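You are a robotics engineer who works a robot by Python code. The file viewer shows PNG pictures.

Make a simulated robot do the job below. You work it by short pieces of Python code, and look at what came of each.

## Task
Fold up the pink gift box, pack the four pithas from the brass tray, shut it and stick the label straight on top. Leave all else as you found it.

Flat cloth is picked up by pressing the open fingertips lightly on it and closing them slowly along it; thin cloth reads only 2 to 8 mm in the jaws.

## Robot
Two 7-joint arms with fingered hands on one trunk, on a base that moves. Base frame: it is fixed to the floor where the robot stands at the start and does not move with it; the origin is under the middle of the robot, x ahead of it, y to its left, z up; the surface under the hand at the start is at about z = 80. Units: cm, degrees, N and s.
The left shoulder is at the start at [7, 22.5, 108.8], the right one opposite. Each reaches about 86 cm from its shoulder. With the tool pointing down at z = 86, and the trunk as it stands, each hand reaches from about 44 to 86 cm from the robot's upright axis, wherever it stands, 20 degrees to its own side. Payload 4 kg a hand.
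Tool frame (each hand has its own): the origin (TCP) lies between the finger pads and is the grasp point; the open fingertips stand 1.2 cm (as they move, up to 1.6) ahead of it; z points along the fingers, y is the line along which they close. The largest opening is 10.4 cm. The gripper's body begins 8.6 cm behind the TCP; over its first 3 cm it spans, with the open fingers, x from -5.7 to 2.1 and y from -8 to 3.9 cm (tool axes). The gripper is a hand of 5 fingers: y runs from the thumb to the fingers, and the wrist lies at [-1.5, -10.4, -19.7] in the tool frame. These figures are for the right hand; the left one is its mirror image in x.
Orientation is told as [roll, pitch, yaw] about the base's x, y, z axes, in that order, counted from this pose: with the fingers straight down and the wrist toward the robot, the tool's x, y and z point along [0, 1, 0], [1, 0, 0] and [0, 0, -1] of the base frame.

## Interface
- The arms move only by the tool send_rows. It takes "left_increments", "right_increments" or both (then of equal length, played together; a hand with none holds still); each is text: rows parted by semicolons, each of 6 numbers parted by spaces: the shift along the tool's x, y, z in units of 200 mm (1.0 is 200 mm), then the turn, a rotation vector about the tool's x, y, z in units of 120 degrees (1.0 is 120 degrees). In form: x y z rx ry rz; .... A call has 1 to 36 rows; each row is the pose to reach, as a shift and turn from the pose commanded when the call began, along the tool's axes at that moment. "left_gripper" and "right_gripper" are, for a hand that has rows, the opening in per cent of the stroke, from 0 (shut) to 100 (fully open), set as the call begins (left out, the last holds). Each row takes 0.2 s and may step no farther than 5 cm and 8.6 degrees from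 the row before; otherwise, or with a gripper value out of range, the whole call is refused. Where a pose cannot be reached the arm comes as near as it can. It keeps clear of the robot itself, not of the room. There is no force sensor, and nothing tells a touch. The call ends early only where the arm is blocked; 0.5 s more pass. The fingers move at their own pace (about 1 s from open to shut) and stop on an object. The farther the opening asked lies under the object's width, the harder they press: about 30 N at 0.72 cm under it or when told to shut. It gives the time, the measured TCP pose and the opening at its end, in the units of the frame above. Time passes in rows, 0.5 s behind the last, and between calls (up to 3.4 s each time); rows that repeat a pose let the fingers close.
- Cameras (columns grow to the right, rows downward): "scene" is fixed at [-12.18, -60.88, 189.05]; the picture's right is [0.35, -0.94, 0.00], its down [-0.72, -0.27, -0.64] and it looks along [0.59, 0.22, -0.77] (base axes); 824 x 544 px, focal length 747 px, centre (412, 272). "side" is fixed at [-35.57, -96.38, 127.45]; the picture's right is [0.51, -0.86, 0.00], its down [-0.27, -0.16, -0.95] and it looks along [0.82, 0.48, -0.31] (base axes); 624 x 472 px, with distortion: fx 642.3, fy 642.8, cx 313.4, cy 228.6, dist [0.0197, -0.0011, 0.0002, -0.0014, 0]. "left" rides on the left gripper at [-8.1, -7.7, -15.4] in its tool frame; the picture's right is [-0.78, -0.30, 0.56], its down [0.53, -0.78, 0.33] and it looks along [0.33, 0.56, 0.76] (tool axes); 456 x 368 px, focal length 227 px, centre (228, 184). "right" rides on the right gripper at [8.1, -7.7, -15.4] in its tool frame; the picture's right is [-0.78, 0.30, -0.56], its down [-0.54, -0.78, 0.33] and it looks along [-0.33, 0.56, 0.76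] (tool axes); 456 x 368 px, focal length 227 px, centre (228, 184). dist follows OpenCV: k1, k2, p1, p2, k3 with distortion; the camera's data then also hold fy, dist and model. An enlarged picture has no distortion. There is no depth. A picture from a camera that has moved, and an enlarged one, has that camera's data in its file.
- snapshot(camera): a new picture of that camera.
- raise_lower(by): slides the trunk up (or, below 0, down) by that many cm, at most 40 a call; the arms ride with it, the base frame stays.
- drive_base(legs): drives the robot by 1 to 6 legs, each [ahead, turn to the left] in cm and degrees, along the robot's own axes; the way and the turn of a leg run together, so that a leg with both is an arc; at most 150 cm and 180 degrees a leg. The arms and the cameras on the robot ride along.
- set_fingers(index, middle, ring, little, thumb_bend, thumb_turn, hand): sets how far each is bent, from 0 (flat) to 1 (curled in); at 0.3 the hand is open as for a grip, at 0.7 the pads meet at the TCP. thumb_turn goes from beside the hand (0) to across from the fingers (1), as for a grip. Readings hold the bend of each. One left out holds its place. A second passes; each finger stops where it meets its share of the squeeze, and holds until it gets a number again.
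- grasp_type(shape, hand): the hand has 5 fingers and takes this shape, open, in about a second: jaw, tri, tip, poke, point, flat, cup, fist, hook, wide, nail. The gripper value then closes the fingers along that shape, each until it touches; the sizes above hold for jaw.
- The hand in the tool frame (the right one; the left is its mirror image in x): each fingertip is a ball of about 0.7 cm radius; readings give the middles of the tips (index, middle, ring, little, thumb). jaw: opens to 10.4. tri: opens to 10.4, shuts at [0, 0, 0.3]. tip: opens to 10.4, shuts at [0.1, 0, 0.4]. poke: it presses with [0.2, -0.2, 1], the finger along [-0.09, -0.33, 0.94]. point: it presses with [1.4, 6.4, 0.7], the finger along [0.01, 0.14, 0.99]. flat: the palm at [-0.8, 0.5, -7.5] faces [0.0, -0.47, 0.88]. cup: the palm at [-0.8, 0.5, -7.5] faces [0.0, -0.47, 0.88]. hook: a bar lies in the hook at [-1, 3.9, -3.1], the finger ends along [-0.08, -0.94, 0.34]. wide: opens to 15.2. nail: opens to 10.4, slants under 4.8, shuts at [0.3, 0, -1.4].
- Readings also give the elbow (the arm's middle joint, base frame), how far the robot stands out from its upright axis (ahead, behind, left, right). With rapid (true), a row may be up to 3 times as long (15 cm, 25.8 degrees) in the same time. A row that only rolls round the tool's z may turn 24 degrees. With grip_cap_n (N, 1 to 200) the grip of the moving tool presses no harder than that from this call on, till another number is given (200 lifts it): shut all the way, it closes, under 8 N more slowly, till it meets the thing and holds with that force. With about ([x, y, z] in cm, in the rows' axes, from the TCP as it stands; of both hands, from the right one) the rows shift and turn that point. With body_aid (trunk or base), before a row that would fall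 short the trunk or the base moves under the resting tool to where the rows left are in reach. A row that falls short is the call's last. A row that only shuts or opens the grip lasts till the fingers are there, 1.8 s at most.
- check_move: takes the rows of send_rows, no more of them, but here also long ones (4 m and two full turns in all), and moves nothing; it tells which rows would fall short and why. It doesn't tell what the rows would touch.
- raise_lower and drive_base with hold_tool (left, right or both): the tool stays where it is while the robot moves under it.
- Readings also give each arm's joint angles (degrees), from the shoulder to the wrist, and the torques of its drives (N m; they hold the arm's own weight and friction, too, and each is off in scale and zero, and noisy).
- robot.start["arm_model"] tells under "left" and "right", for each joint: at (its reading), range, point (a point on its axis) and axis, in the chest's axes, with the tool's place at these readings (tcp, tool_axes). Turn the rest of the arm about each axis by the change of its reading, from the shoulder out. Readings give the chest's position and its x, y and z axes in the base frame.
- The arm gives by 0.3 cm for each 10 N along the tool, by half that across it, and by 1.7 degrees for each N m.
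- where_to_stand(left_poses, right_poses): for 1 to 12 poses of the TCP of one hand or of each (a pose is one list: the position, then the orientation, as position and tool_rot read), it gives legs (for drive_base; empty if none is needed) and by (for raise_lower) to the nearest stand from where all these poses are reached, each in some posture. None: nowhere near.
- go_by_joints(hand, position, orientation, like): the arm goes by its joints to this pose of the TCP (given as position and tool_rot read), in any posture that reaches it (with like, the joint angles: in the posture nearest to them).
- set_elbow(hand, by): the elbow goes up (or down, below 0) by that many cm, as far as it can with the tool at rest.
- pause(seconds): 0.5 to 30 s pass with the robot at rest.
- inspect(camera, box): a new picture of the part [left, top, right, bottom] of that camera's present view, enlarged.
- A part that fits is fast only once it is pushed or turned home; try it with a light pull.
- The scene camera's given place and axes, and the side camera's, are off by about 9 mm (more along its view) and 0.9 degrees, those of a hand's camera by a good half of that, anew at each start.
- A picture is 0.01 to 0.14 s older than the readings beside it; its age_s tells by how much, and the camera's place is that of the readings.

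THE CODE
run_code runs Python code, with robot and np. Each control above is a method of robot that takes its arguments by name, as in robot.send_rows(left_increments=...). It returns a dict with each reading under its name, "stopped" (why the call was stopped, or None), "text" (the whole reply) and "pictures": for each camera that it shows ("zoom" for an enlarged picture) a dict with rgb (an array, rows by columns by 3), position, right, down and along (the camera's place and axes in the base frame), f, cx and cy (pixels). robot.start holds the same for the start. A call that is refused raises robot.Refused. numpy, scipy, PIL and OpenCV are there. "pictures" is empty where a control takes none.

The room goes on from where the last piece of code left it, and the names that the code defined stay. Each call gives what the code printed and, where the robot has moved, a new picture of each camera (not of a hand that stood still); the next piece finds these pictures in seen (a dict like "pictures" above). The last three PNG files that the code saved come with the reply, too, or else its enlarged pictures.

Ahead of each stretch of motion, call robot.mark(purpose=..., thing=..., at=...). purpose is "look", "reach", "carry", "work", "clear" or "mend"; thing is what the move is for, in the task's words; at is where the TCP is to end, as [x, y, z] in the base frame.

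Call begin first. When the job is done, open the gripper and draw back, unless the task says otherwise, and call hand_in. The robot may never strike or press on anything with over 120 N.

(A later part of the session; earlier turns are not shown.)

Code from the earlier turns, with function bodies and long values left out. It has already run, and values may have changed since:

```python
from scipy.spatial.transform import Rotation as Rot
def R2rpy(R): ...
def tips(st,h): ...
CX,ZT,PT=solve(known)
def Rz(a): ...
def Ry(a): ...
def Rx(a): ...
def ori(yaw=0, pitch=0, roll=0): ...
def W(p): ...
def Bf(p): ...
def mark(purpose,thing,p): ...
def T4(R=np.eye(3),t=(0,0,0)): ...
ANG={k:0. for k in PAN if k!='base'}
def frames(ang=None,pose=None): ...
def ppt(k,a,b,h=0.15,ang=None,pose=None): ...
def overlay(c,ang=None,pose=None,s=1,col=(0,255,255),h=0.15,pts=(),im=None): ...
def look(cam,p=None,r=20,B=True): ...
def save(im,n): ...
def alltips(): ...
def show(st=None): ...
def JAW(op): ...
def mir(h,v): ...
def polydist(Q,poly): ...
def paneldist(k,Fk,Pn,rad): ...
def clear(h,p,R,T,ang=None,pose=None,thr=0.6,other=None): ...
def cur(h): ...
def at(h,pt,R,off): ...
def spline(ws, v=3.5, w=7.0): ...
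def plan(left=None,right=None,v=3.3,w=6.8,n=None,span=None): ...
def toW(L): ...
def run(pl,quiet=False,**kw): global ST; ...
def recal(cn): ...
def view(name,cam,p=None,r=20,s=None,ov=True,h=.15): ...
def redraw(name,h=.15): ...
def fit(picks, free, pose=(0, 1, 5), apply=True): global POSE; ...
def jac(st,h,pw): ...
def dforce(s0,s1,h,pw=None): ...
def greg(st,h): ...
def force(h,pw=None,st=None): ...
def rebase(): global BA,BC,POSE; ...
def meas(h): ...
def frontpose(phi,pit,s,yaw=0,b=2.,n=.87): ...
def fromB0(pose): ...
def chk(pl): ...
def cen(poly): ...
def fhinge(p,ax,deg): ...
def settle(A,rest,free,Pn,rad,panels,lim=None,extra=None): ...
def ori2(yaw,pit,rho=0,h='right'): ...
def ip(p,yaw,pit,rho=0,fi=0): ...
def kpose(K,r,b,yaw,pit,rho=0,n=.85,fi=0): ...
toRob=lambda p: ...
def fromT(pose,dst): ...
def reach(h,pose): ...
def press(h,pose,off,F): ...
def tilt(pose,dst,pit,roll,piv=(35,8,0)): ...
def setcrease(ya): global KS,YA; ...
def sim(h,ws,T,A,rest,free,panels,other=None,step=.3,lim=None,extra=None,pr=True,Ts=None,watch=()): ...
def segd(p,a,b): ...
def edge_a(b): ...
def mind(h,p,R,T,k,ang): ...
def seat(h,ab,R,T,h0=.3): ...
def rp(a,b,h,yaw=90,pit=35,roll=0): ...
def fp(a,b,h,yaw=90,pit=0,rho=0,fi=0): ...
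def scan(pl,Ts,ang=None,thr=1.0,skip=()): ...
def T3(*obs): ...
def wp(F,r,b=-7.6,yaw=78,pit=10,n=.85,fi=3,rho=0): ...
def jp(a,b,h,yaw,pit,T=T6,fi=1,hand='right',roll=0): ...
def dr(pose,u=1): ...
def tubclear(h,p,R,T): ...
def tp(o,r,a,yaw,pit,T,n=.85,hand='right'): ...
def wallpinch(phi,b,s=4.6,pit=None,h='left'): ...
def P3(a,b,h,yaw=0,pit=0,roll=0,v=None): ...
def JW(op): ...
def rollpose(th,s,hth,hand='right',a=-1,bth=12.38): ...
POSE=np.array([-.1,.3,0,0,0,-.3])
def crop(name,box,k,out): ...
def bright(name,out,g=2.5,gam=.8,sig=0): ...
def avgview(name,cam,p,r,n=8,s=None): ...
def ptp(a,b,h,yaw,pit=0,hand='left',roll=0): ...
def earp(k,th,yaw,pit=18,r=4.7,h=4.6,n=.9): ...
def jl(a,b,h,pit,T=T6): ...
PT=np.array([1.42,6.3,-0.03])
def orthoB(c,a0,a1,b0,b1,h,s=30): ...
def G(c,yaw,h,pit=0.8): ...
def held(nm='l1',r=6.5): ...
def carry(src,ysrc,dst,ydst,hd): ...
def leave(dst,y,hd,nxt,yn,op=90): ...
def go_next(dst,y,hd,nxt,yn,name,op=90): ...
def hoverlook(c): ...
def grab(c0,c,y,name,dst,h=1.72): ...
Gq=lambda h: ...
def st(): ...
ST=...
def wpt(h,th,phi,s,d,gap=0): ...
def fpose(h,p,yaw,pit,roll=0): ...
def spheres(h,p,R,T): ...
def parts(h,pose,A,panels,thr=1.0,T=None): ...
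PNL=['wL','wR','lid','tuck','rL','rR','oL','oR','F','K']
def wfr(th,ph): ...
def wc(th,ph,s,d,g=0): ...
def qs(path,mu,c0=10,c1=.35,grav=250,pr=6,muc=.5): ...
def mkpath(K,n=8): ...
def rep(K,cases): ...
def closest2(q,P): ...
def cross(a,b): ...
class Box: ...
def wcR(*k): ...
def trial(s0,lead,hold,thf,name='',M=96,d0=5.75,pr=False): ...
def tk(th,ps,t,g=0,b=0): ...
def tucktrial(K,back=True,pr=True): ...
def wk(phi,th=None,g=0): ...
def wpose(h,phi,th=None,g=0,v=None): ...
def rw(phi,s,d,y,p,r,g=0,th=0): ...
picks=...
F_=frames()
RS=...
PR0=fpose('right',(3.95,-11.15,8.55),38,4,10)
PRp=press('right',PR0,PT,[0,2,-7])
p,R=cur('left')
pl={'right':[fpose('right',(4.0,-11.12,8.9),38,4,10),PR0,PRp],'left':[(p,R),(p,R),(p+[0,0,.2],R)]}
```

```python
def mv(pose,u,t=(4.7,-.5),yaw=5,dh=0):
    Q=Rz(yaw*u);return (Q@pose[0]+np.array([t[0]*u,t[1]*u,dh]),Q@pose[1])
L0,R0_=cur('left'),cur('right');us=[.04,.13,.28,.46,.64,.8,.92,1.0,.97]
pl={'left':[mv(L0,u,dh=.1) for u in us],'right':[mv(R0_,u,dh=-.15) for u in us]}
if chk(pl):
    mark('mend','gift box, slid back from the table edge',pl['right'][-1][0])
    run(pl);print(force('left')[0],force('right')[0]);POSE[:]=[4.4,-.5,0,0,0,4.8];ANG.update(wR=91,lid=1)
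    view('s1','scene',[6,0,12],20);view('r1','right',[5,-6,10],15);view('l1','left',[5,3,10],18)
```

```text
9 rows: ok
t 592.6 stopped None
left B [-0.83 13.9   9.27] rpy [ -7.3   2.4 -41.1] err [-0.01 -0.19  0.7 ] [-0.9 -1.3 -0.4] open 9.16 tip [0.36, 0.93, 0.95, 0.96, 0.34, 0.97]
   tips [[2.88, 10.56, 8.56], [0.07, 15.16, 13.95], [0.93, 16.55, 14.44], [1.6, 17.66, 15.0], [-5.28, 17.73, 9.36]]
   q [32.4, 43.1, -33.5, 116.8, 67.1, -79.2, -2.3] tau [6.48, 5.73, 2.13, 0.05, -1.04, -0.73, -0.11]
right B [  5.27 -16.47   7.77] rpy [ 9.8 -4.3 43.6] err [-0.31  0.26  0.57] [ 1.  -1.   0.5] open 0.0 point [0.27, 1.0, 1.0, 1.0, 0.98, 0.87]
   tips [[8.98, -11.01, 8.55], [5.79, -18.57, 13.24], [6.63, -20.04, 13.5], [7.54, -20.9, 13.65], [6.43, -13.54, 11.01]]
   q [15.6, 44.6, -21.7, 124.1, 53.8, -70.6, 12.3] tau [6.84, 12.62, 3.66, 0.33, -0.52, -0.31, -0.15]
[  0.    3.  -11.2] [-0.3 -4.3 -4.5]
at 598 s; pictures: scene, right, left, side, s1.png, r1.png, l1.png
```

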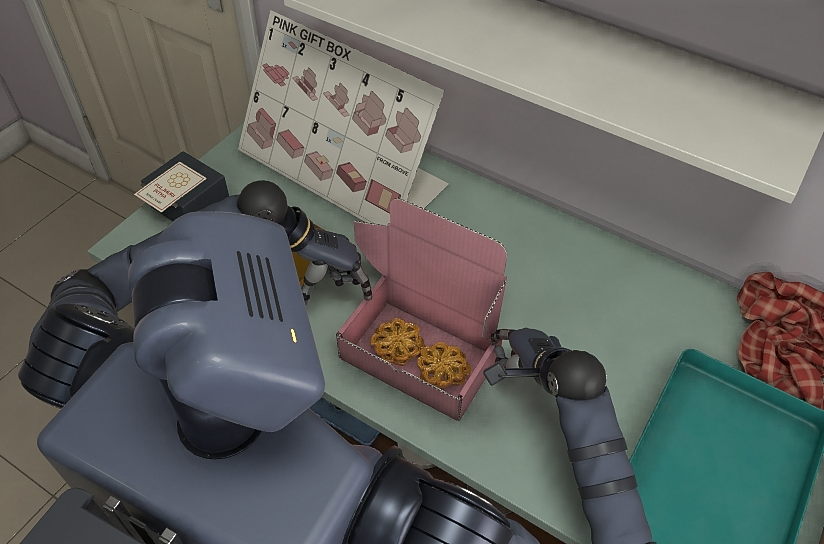

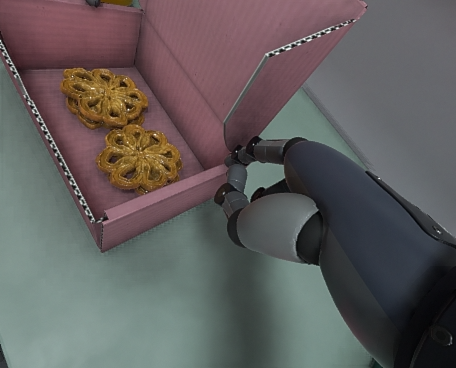

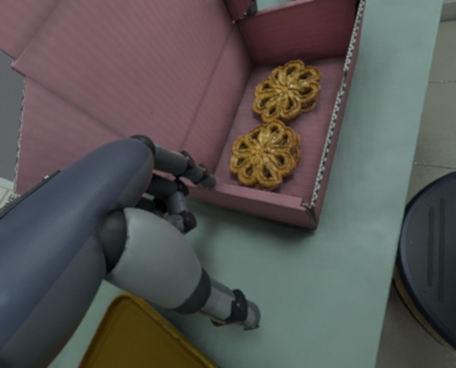

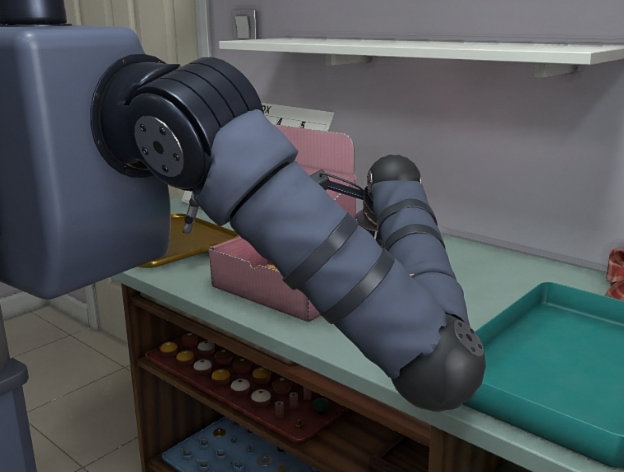

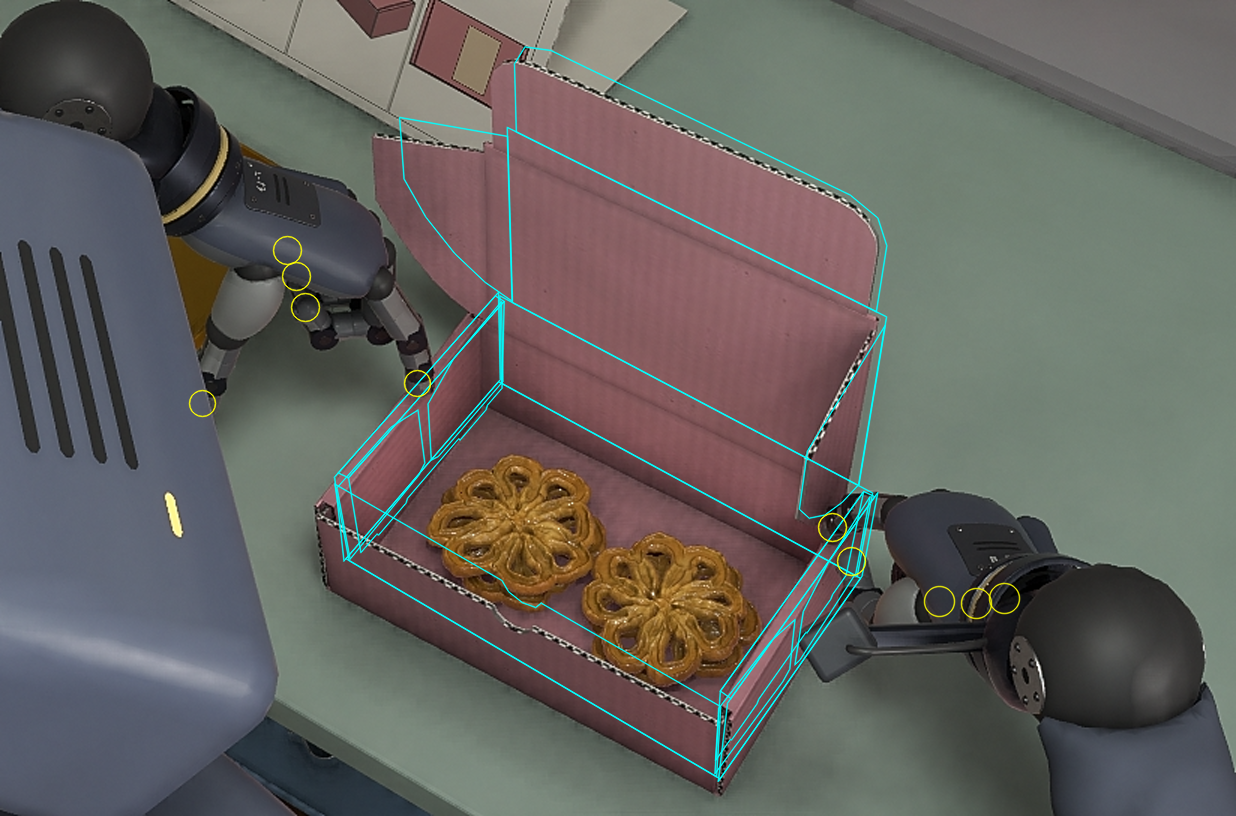

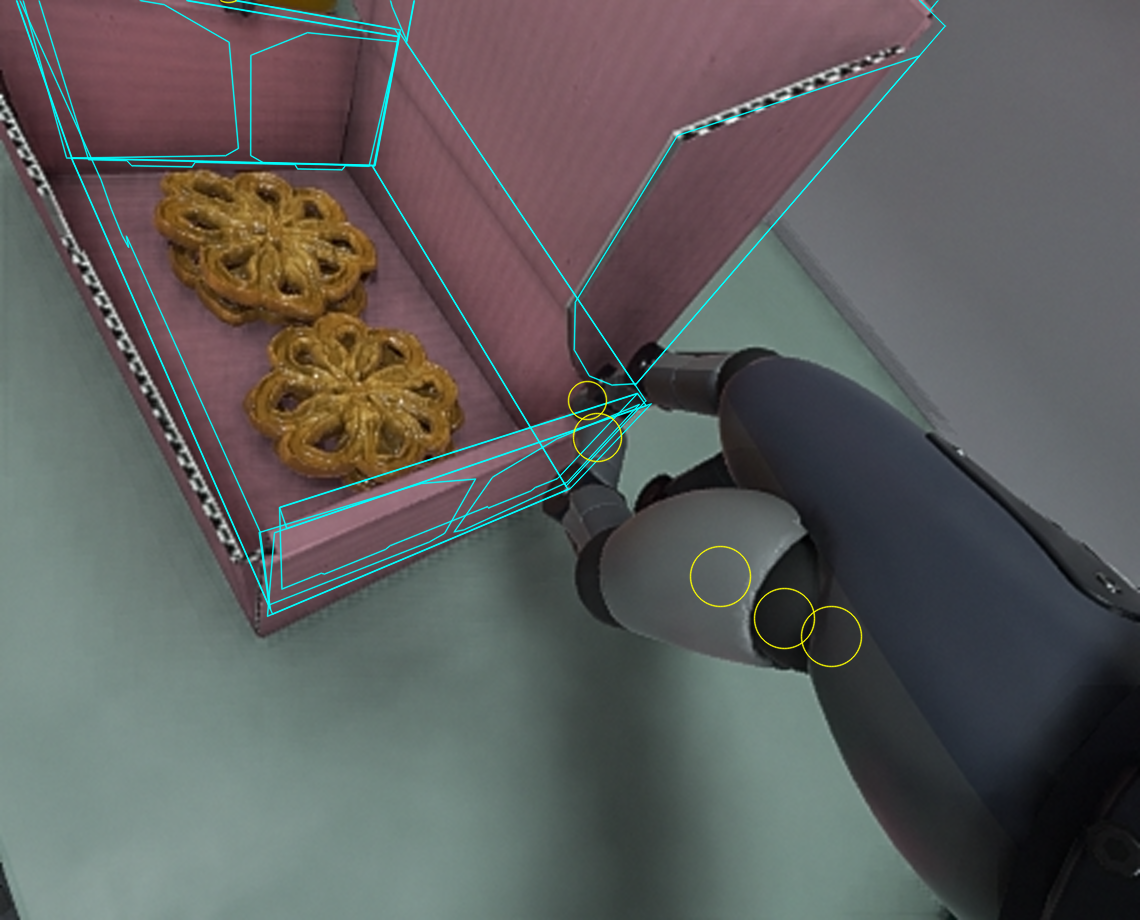

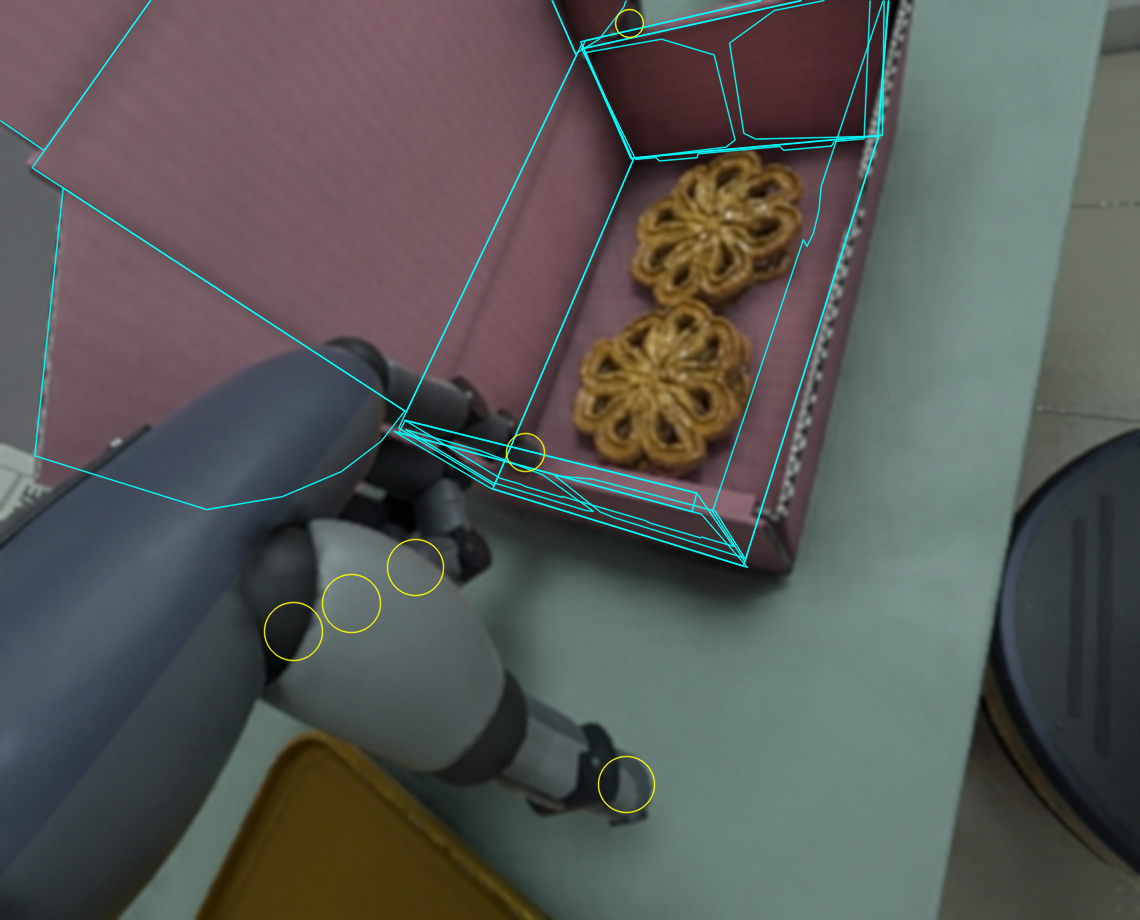

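```python
picks=[('s1','F',(-14.57,11.3,0.15),(318,507)),('s1','F',(-14.57,-11.3,0.15),(722,720)),('s1','tuck',(28.45,9.97,.3),(494,147)),('s1','wR',(25.43,-17.0,.15),(809,457)),('s1','wL',(25.43,17.0,.3),(373,138)),('s1','wL',(20.7,17.03,.3),(375,196)),('s1','wL',(27.8,10.5,.3),(484,153)),('s1','base',(-7.18,11.6,0),(326,586)),('s1','base',(-7.18,-11.6,0),(722,795)),('s1','lid',(14.8,10.5,.3),(486,319)),('s1','lid',(28.45,-10.5,.15),(878,318)),
('r1','wR',(25.43,-17.0,.15),(676,135)),('r1','base',(-7.18,-11.6,0),(260,636)),('l1','base',(-7.18,11.6,0),(789,573)),('l1','F',(-14.57,11.3,.15),(781,520)),('l1','wL',(25.43,17.0,.15),(37,455)),('l1','lid',(28.45,10.5,.15),(30,160))]
fit(picks,['lid','wR','wL']);rebase()
for h in('left','right'):
    _,Jw=jac(ST,h,np.zeros(3));print(h,'shoulder',Bf(Jw[1][1]).round(1),Bf(tips(ST,h))[[0,4]].round(2),R2rpy(meas(h)[1]))
print(edge_a(-11),edge_a(11),Bf([76.8,-23.45,ZT]))
view('s1','scene',[3,0,12],20);view('s2','scene',[3,-11,9],5,ov=False)
```

```text
pose [ 3.29 -0.57  0.    0.    0.    7.69] {'lid': -0.3, 'wR': 88.4, 'wL': 0.7} res [0.21 0.08 0.05 0.04 0.12 0.17 0.04 0.16 0.09 0.1  0.1  0.04 0.11 0.09
 0.34 0.7  0.46]
box [ 53.27 -37.86  79.79] -9.63
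left shoulder [-41.2  20.7  37.9] [[ 1.08 11.08  8.56]
 [-6.04 19.28  9.36]] [ -7.3          2.4        -48.76581503]
right shoulder [-38.3 -24.2  37.9] [[  4.24 -11.11   8.55]
 [  1.37 -13.27  11.01]] [ 9.8        -4.3        35.93418497]
-14.961899412395134 -14.209285557893816 [20.78442736 18.14687253  0.        ]
at 603 s; pictures: s1.png, s2.png
```

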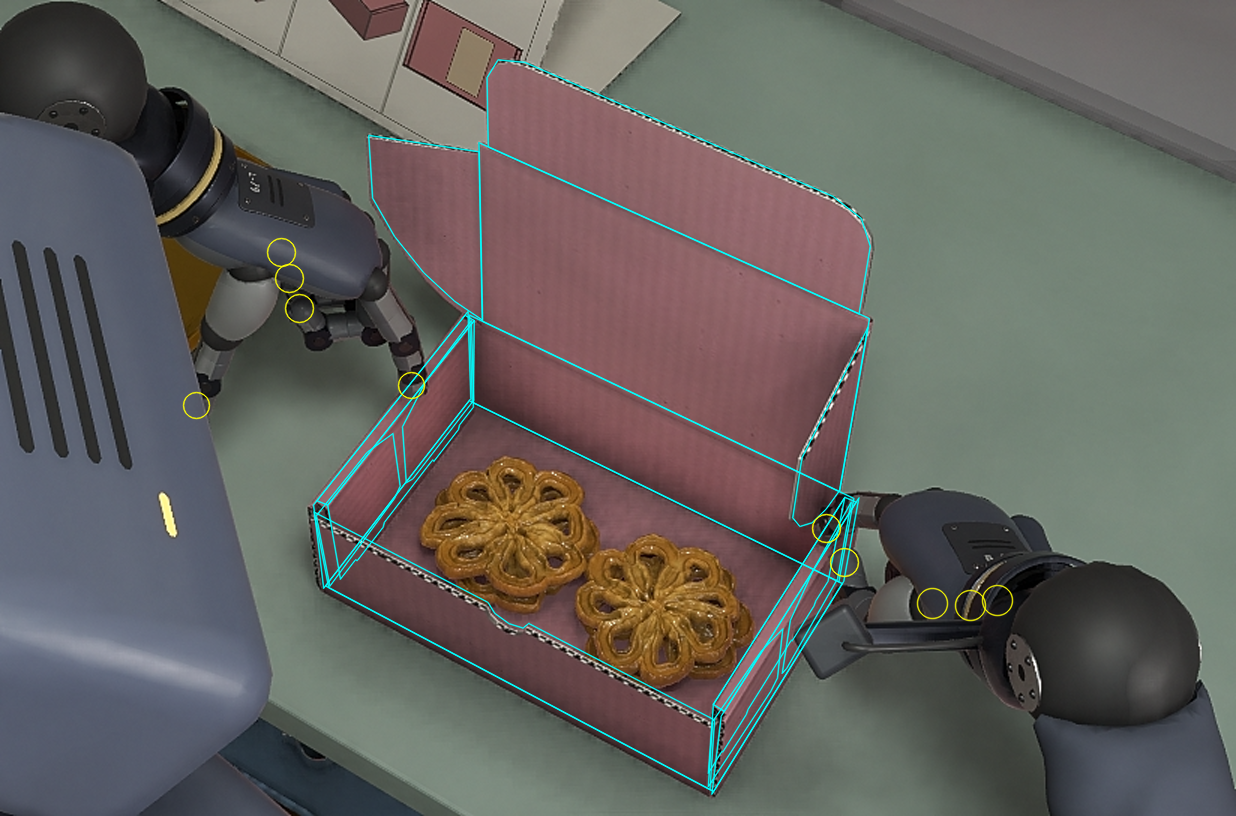

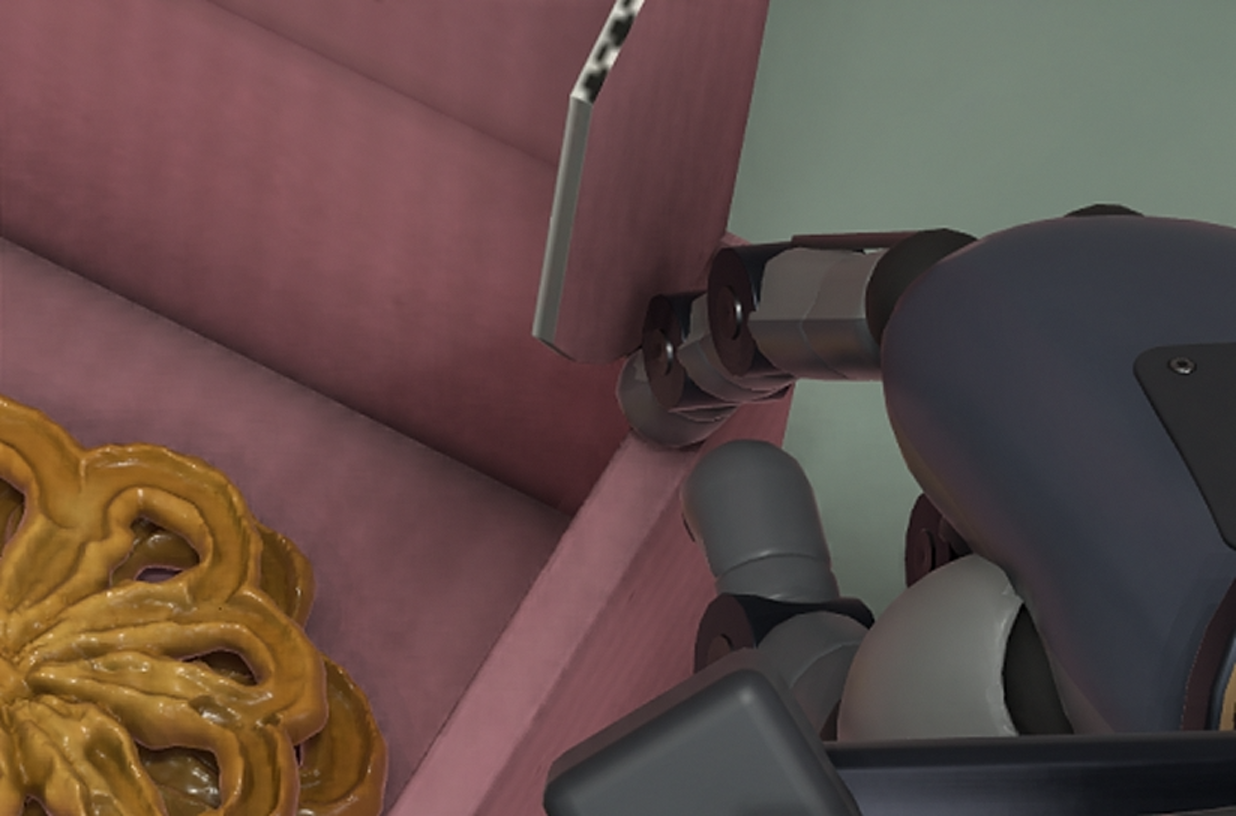

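```python
PIN=np.array([0.05,0,0.35])
def TIP(op):
    T=np.array([[0,op/2+.7,.38],[-.9,-.25,-5.8],[-2.45,-.9,-6.3],[-3.7,-1,-6.6],[0,-op/2-.75,.3]]);return T
def wp(th,phi,s,d,gam,lead=0,back=0,pit=0):
    p=wc(th,phi,s,d,-.85);R=ori(phi+lead,pit,-(90-gam));p=p-back*R[:,2]
    return at('left',p,R,PIN)
SP,DP_=8.3,4.9
for gam in(30,38):
  for th,phi,ld in[(0,0,0),(0,20,10),(0,45,5),(0,70,0),(0,95,-7),(15,95,-7),(30,95,-7),(40,95,-7),(48,95,-7)]:
    po=wp(th,phi,SP,DP_,gam,ld);o=parts('left',po,{'lid':th,'wL':phi,'wR':93},PNL,1.6,T=TIP(.3));o={k:v for k,v in o.items() if not k.startswith(('wL:index','wL:thumb'))}
    print(gam,th,phi,reach('left',po),(po[0]+po[1]@mir('left',[-1.5,-10.4,-19.7])).round(1),o)
```

```text
30 0 0 42.1 [-3.4 33.5 24.8] {'wL:middle': 1.53}
30 0 20 31.7 [-12.7  25.6  24.8] {'wL:middle': 1.53}
30 0 45 27.7 [-17.   17.7  24.8] {'wL:middle': 1.54}
30 0 70 29.1 [-18.2   8.6  24.8] {'wL:middle': 1.54}
30 0 95 34.7 [-16.3   0.3  24.8] {'wL:middle': 1.56}
30 15 95 34.0 [-18.3   0.3  23.3] {'wL:middle': 1.15}
30 30 95 33.9 [-19.8   0.3  21.2] {'wL:middle': 0.61}
30 40 95 34.2 [-20.5   0.3  19.7] {'wL:middle': 0.46, 'wL:ring': 1.42, 'rL:little': 1.21, 'oL:little': 1.19, 'F:little': 1.24}
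30 48 95 34.7 [-20.9   0.3  18.4] {'wL:middle': 0.51, 'wL:ring': 1.17, 'rL:index_tip': 1.01, 'rL:ring': 0.55, 'rL:little': 0.72, 'oL:index_tip': 1.22, 'oL:ring': 0.64, 'oL:little': 0.48, 'F:ring': 0.91, 'F:little': 0.29}
38 0 0 41.0 [-3.4 32.2 27.2] {'wL:middle': 1.33}
38 0 20 31.3 [-12.   24.4  27.2] {'wL:middle': 1.34}
38 0 45 27.7 [-16.   16.8  27.2] {'wL:middle': 1.35}
38 0 70 29.4 [-16.9   8.1  27.2] {'wL:middle': 1.35}
38 0 95 34.9 [-15.    0.3  27.2] {'wL:middle': 1.37}
38 15 95 34.0 [-16.9   0.3  25.7] {'wL:middle': 0.84}
38 30 95 33.7 [-18.5   0.3  23.7] {'wL:middle': 0.47, 'wL:ring': 1.49}
38 40 95 33.9 [-19.2   0.3  22.2] {'wL:middle': 0.51, 'wL:ring': 1.17}
38 48 95 34.3 [-19.5   0.3  20.9] {'wL:middle': 0.51, 'wL:ring': 1.04, 'rL:index_tip': 1.01, 'rL:ring': 1.17, 'rL:little': 1.23, 'oL:index_tip': 1.22, 'oL:ring': 1.28, 'oL:little': 1.1, 'F:ring': 1.51, 'F:little': 1.02}
at 603 s; pictures: none, as the robot has not moved
```

```python
GAM=42
p,R=cur('left')
wl=[(p+[-.2,.3,2.0],R,1.4),at('left',(-1.2,19.0,14.3),ori(-36,0,-20),PIN),at('left',(2.4,21.3,18),ori(-20,0,-35),PIN),at('left',(6.2,19.6,19.3),ori(-4,0,-46),PIN),wp(0,0.5,SP,DP_,GAM,0,2.2),wp(0,0.5,SP,DP_,GAM)+(1.5,)]
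pl=plan(left=wl,v=3.3)
pr_,Rr=cur('right');tipc=pr_+Rr@PT
def rroll(dr,db,dh=0): Rn=Rx(-dr)@Rr;return (tipc+[0,db,dh]-Rn@PT,Rn)
n=len(pl['left']);pl['right']=[rroll(5*min(1,(i+1)/4),.25*min(1,(i+1)/2),-.08) for i in range(n)]
print(R2rpy(pl['right'][-1][1]),[parts('right',(pl['right'][-1][0]+[-.3,.1,.6],pl['right'][-1][1]),{'wR':93,'lid':th},['wR','lid','tuck'],1.5) for th in(0,30,48)])
for i in range(n): print(i,parts('left',pl['left'][i],{},PNL,1.3))
ok=chk(pl)
```

```text
[5.71241965e+00 2.34069081e-02 3.54871928e+01] [{'wR:index': 0.16, 'wR:index_tip': 0.32}, {'wR:index': 0.09, 'wR:index_tip': -0.03, 'lid:index': 0.89}, {'wR:index': 0.03, 'wR:index_tip': -0.07, 'lid:index': 0.24, 'lid:index_tip': 0.91}]
0 {'rL:index_tip': 0.04, 'oL:index_tip': 0.38}
1 {}
2 {}
3 {}
4 {}
5 {'wL:index': 1.05, 'wL:index_tip': 1.16}
6 {'wL:index_tip': 0.92}
7 {}
8 {}
9 {}
10 {}
11 {}
12 {}
13 {'wL:middle': 1.22}
14 rows: ok
at 605 s; pictures: scene, right, side
```

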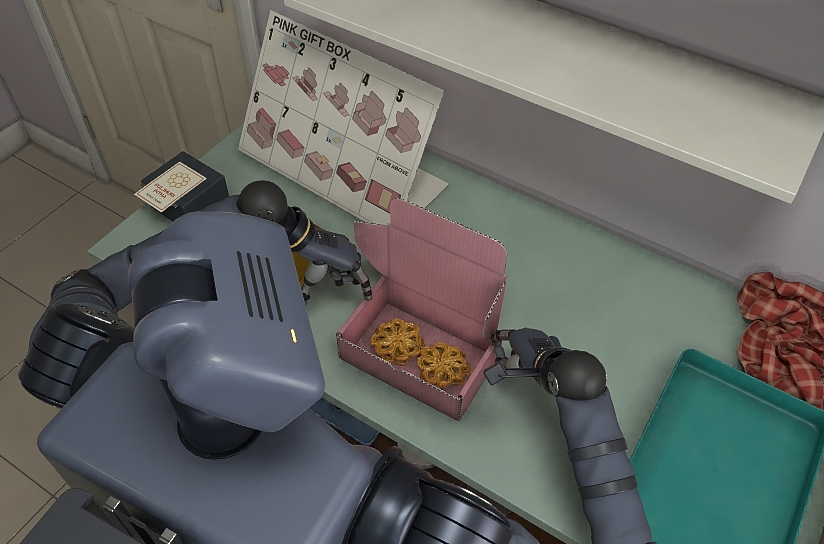

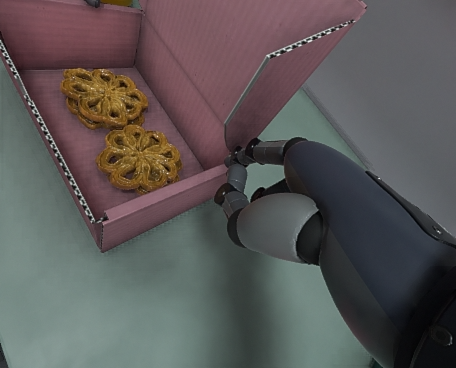

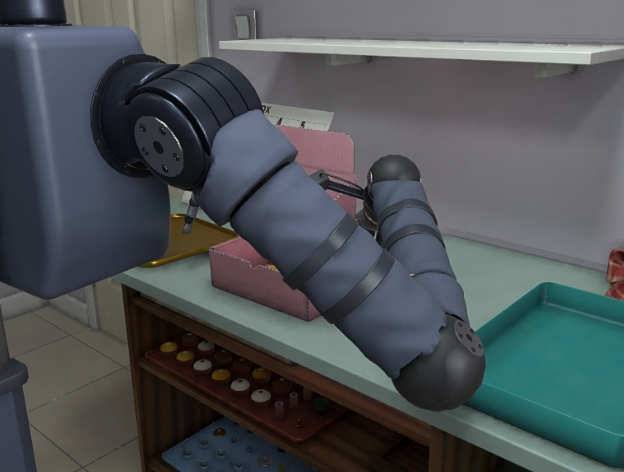

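```python
wl[1]=at('left',(-1.4,19.6,14.3),ori(-36,0,-20),PIN);wl[2]=at('left',(2.3,21.9,18),ori(-20,0,-35),PIN)
pl=plan(left=wl,v=3.3);n=len(pl['left']);pl['right']=[rroll(1.5*min(1,(i+1)/4),.25*min(1,(i+1)/2),-.08) for i in range(n)]
if chk(pl):
    mark('reach','left wing of the gift box lid',pl['left'][-1][0])
    run(pl);print(force('left')[0],force('right')[0])
    view('s1','scene',[3,0,12],20);view('l1','left',[7,14,16],9);view('r1','right',[5,-6,10],15)
```

```text
14 rows: ok
t 611.2 stopped None
left B [ 7.03 15.59 16.31] rpy [-48.3   0.1   0.2] err [ 0.04 -0.1  -0.  ] [-0.3  0.1 -0.3] open 9.6 tip [0.31, 0.93, 0.95, 0.96, 0.34, 0.97]
   tips [[12.75, 15.34, 16.08], [6.67, 19.8, 18.83], [6.38, 21.34, 18.13], [6.12, 22.66, 17.71], [1.16, 15.43, 16.23]]
   q [25.0, 39.5, -17.0, 109.7, 68.1, -62.2, 42.1] tau [11.06, 4.49, 4.61, 4.28, 0.19, 0.93, -0.1]
right B [  0.15 -16.03   7.86] rpy [ 8.8 -3.6 35.4] err [0.05 0.06 0.62] [ 1.1 -1.2  0. ] open 9.57 point [0.29, 1.0, 1.0, 1.0, 0.98, 0.87]
   tips [[4.48, -11.26, 8.52], [0.36, -18.06, 13.38], [0.99, -19.63, 13.66], [1.76, -20.61, 13.84], [1.73, -13.23, 11.04]]
   q [16.9, 44.1, -22.6, 124.5, 52.3, -72.3, 13.6] tau [5.7, 9.08, 1.84, 0.82, -0.05, -0.27, -0.16]
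[-0.2 -0.5  0.4] [-0.9 -0.2 -8. ]
at 617 s; pictures: scene, left, side, s1.png, l1.png, r1.png
```

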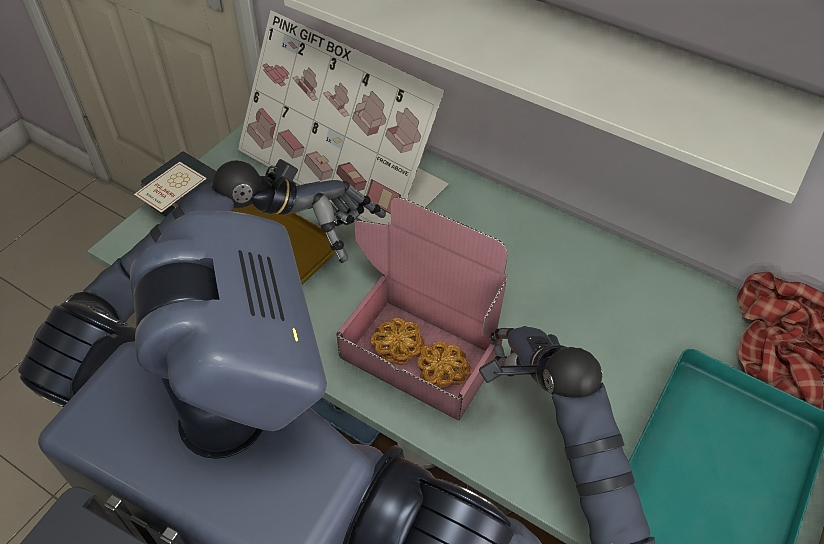

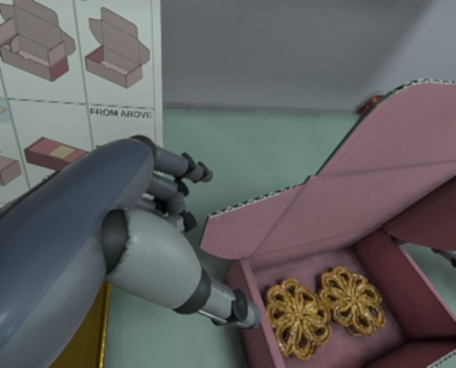

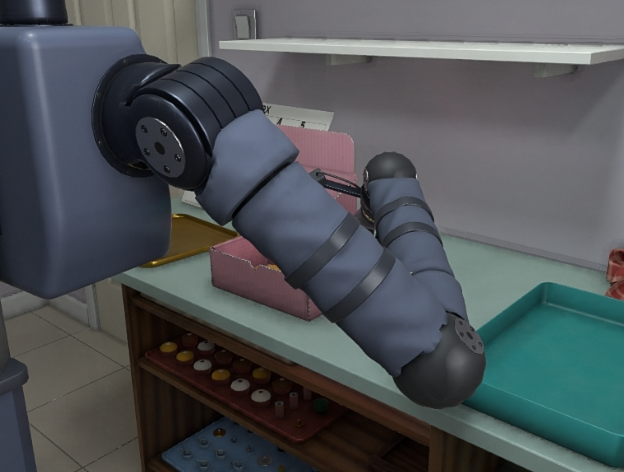

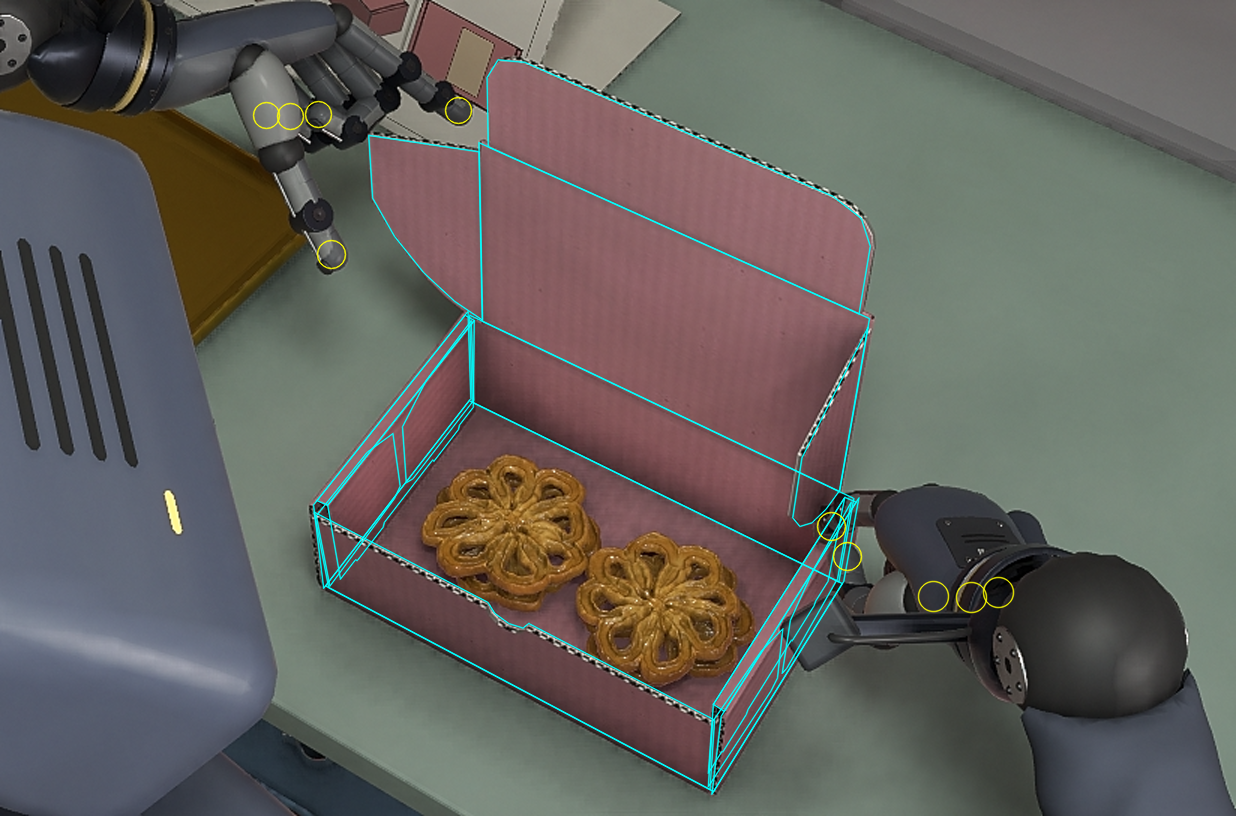

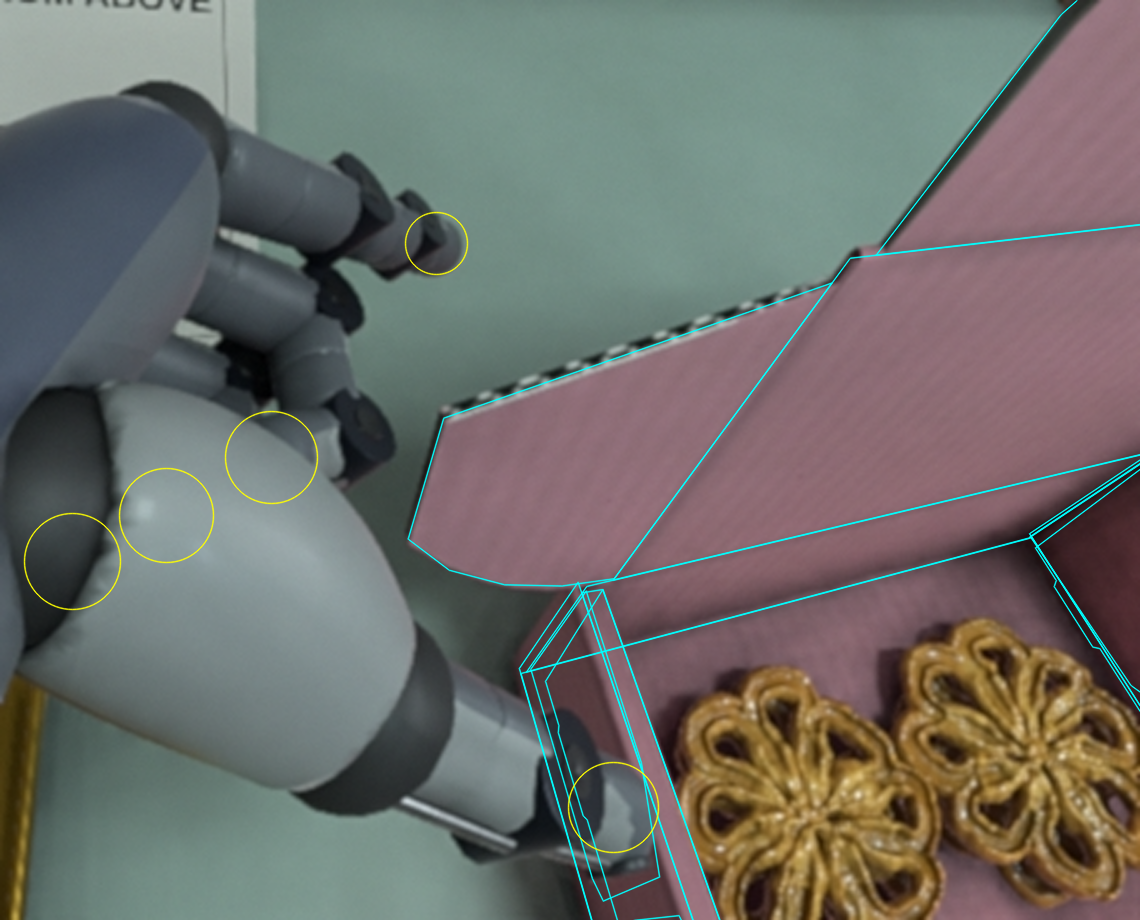

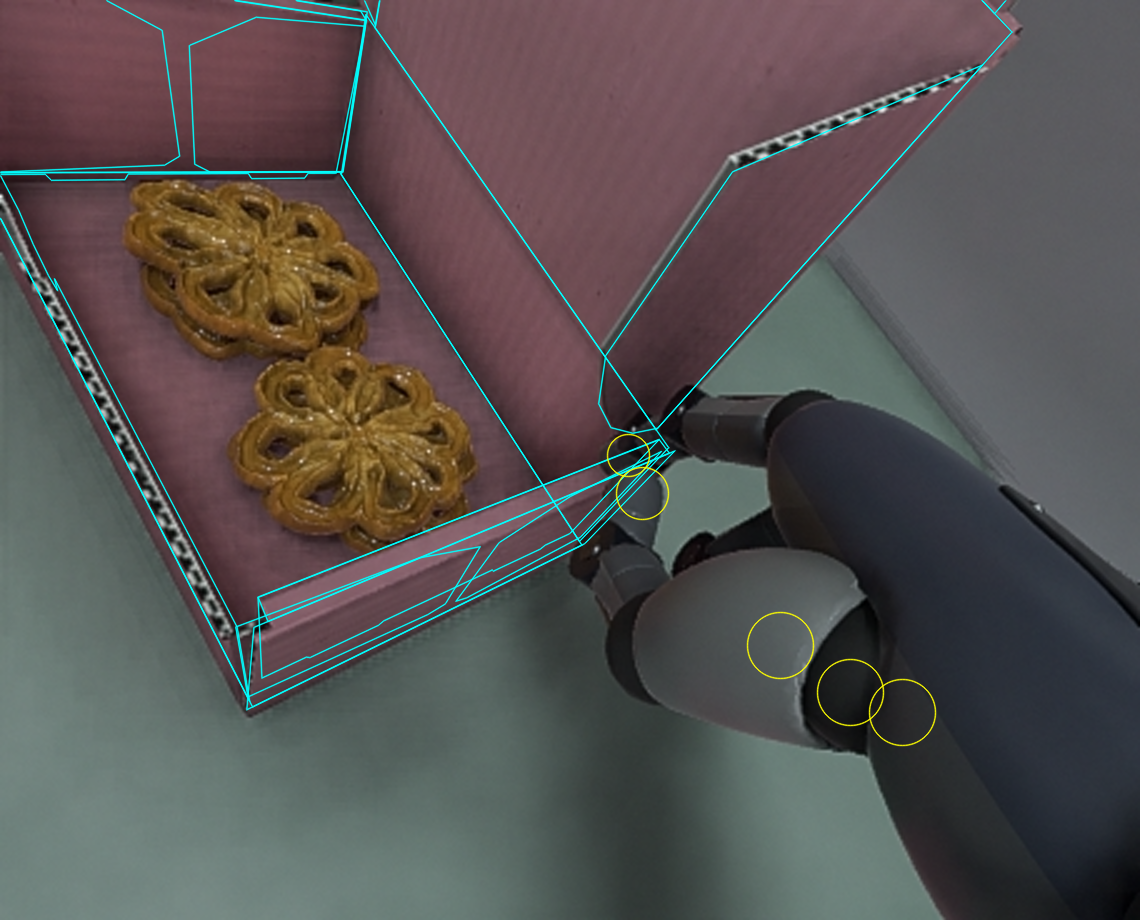

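```python
FL=[(3,5),(8,9),(15,10),(23,9),(32,7),(41,5),(50,3)]
pl={'left':[wp(0,f,SP,DP_,GAM+f*.08,ld) for f,ld in FL]}
for a_,b_ in zip([cur('left')]+pl['left'],pl['left']): print(round(np.degrees(Rot.from_matrix(a_[1].T@b_[1]).magnitude()),1),end=' ')
pl=plan(left=pl['left'],v=1.0,w=7.0)
if chk(pl):
    mark('work','left wing of the gift box lid',wp(0,95,SP,DP_,50,-7)[0])
    run({'left':[cur('left')]},quiet=True,left_gripper=0,grip_cap_n=20);st()
    if ST['left_opening']<1:
        run(pl);print(force('left')[0],force('right')[0]);ANG.update(wL=50)
    view('s1','scene',[3,0,12],20);view('l1','left',[5,12,16],11);view('r1','right',[5,-6,10],15)
```

```text
7.5 9.0 8.0 7.0 7.0 7.0 7.0 9 rows: ok
624.5 5.93 [[0.0, 3.98, 0.7], [0.93, -0.35, -4.82], [0.04, -0.76, 0.11]] [ 7.03 15.6  16.29] [-0.  -0.3  0.7] [15.82 18.81 16.19]
at 626 s; pictures: scene, left, side, s1.png, l1.png, r1.png
```

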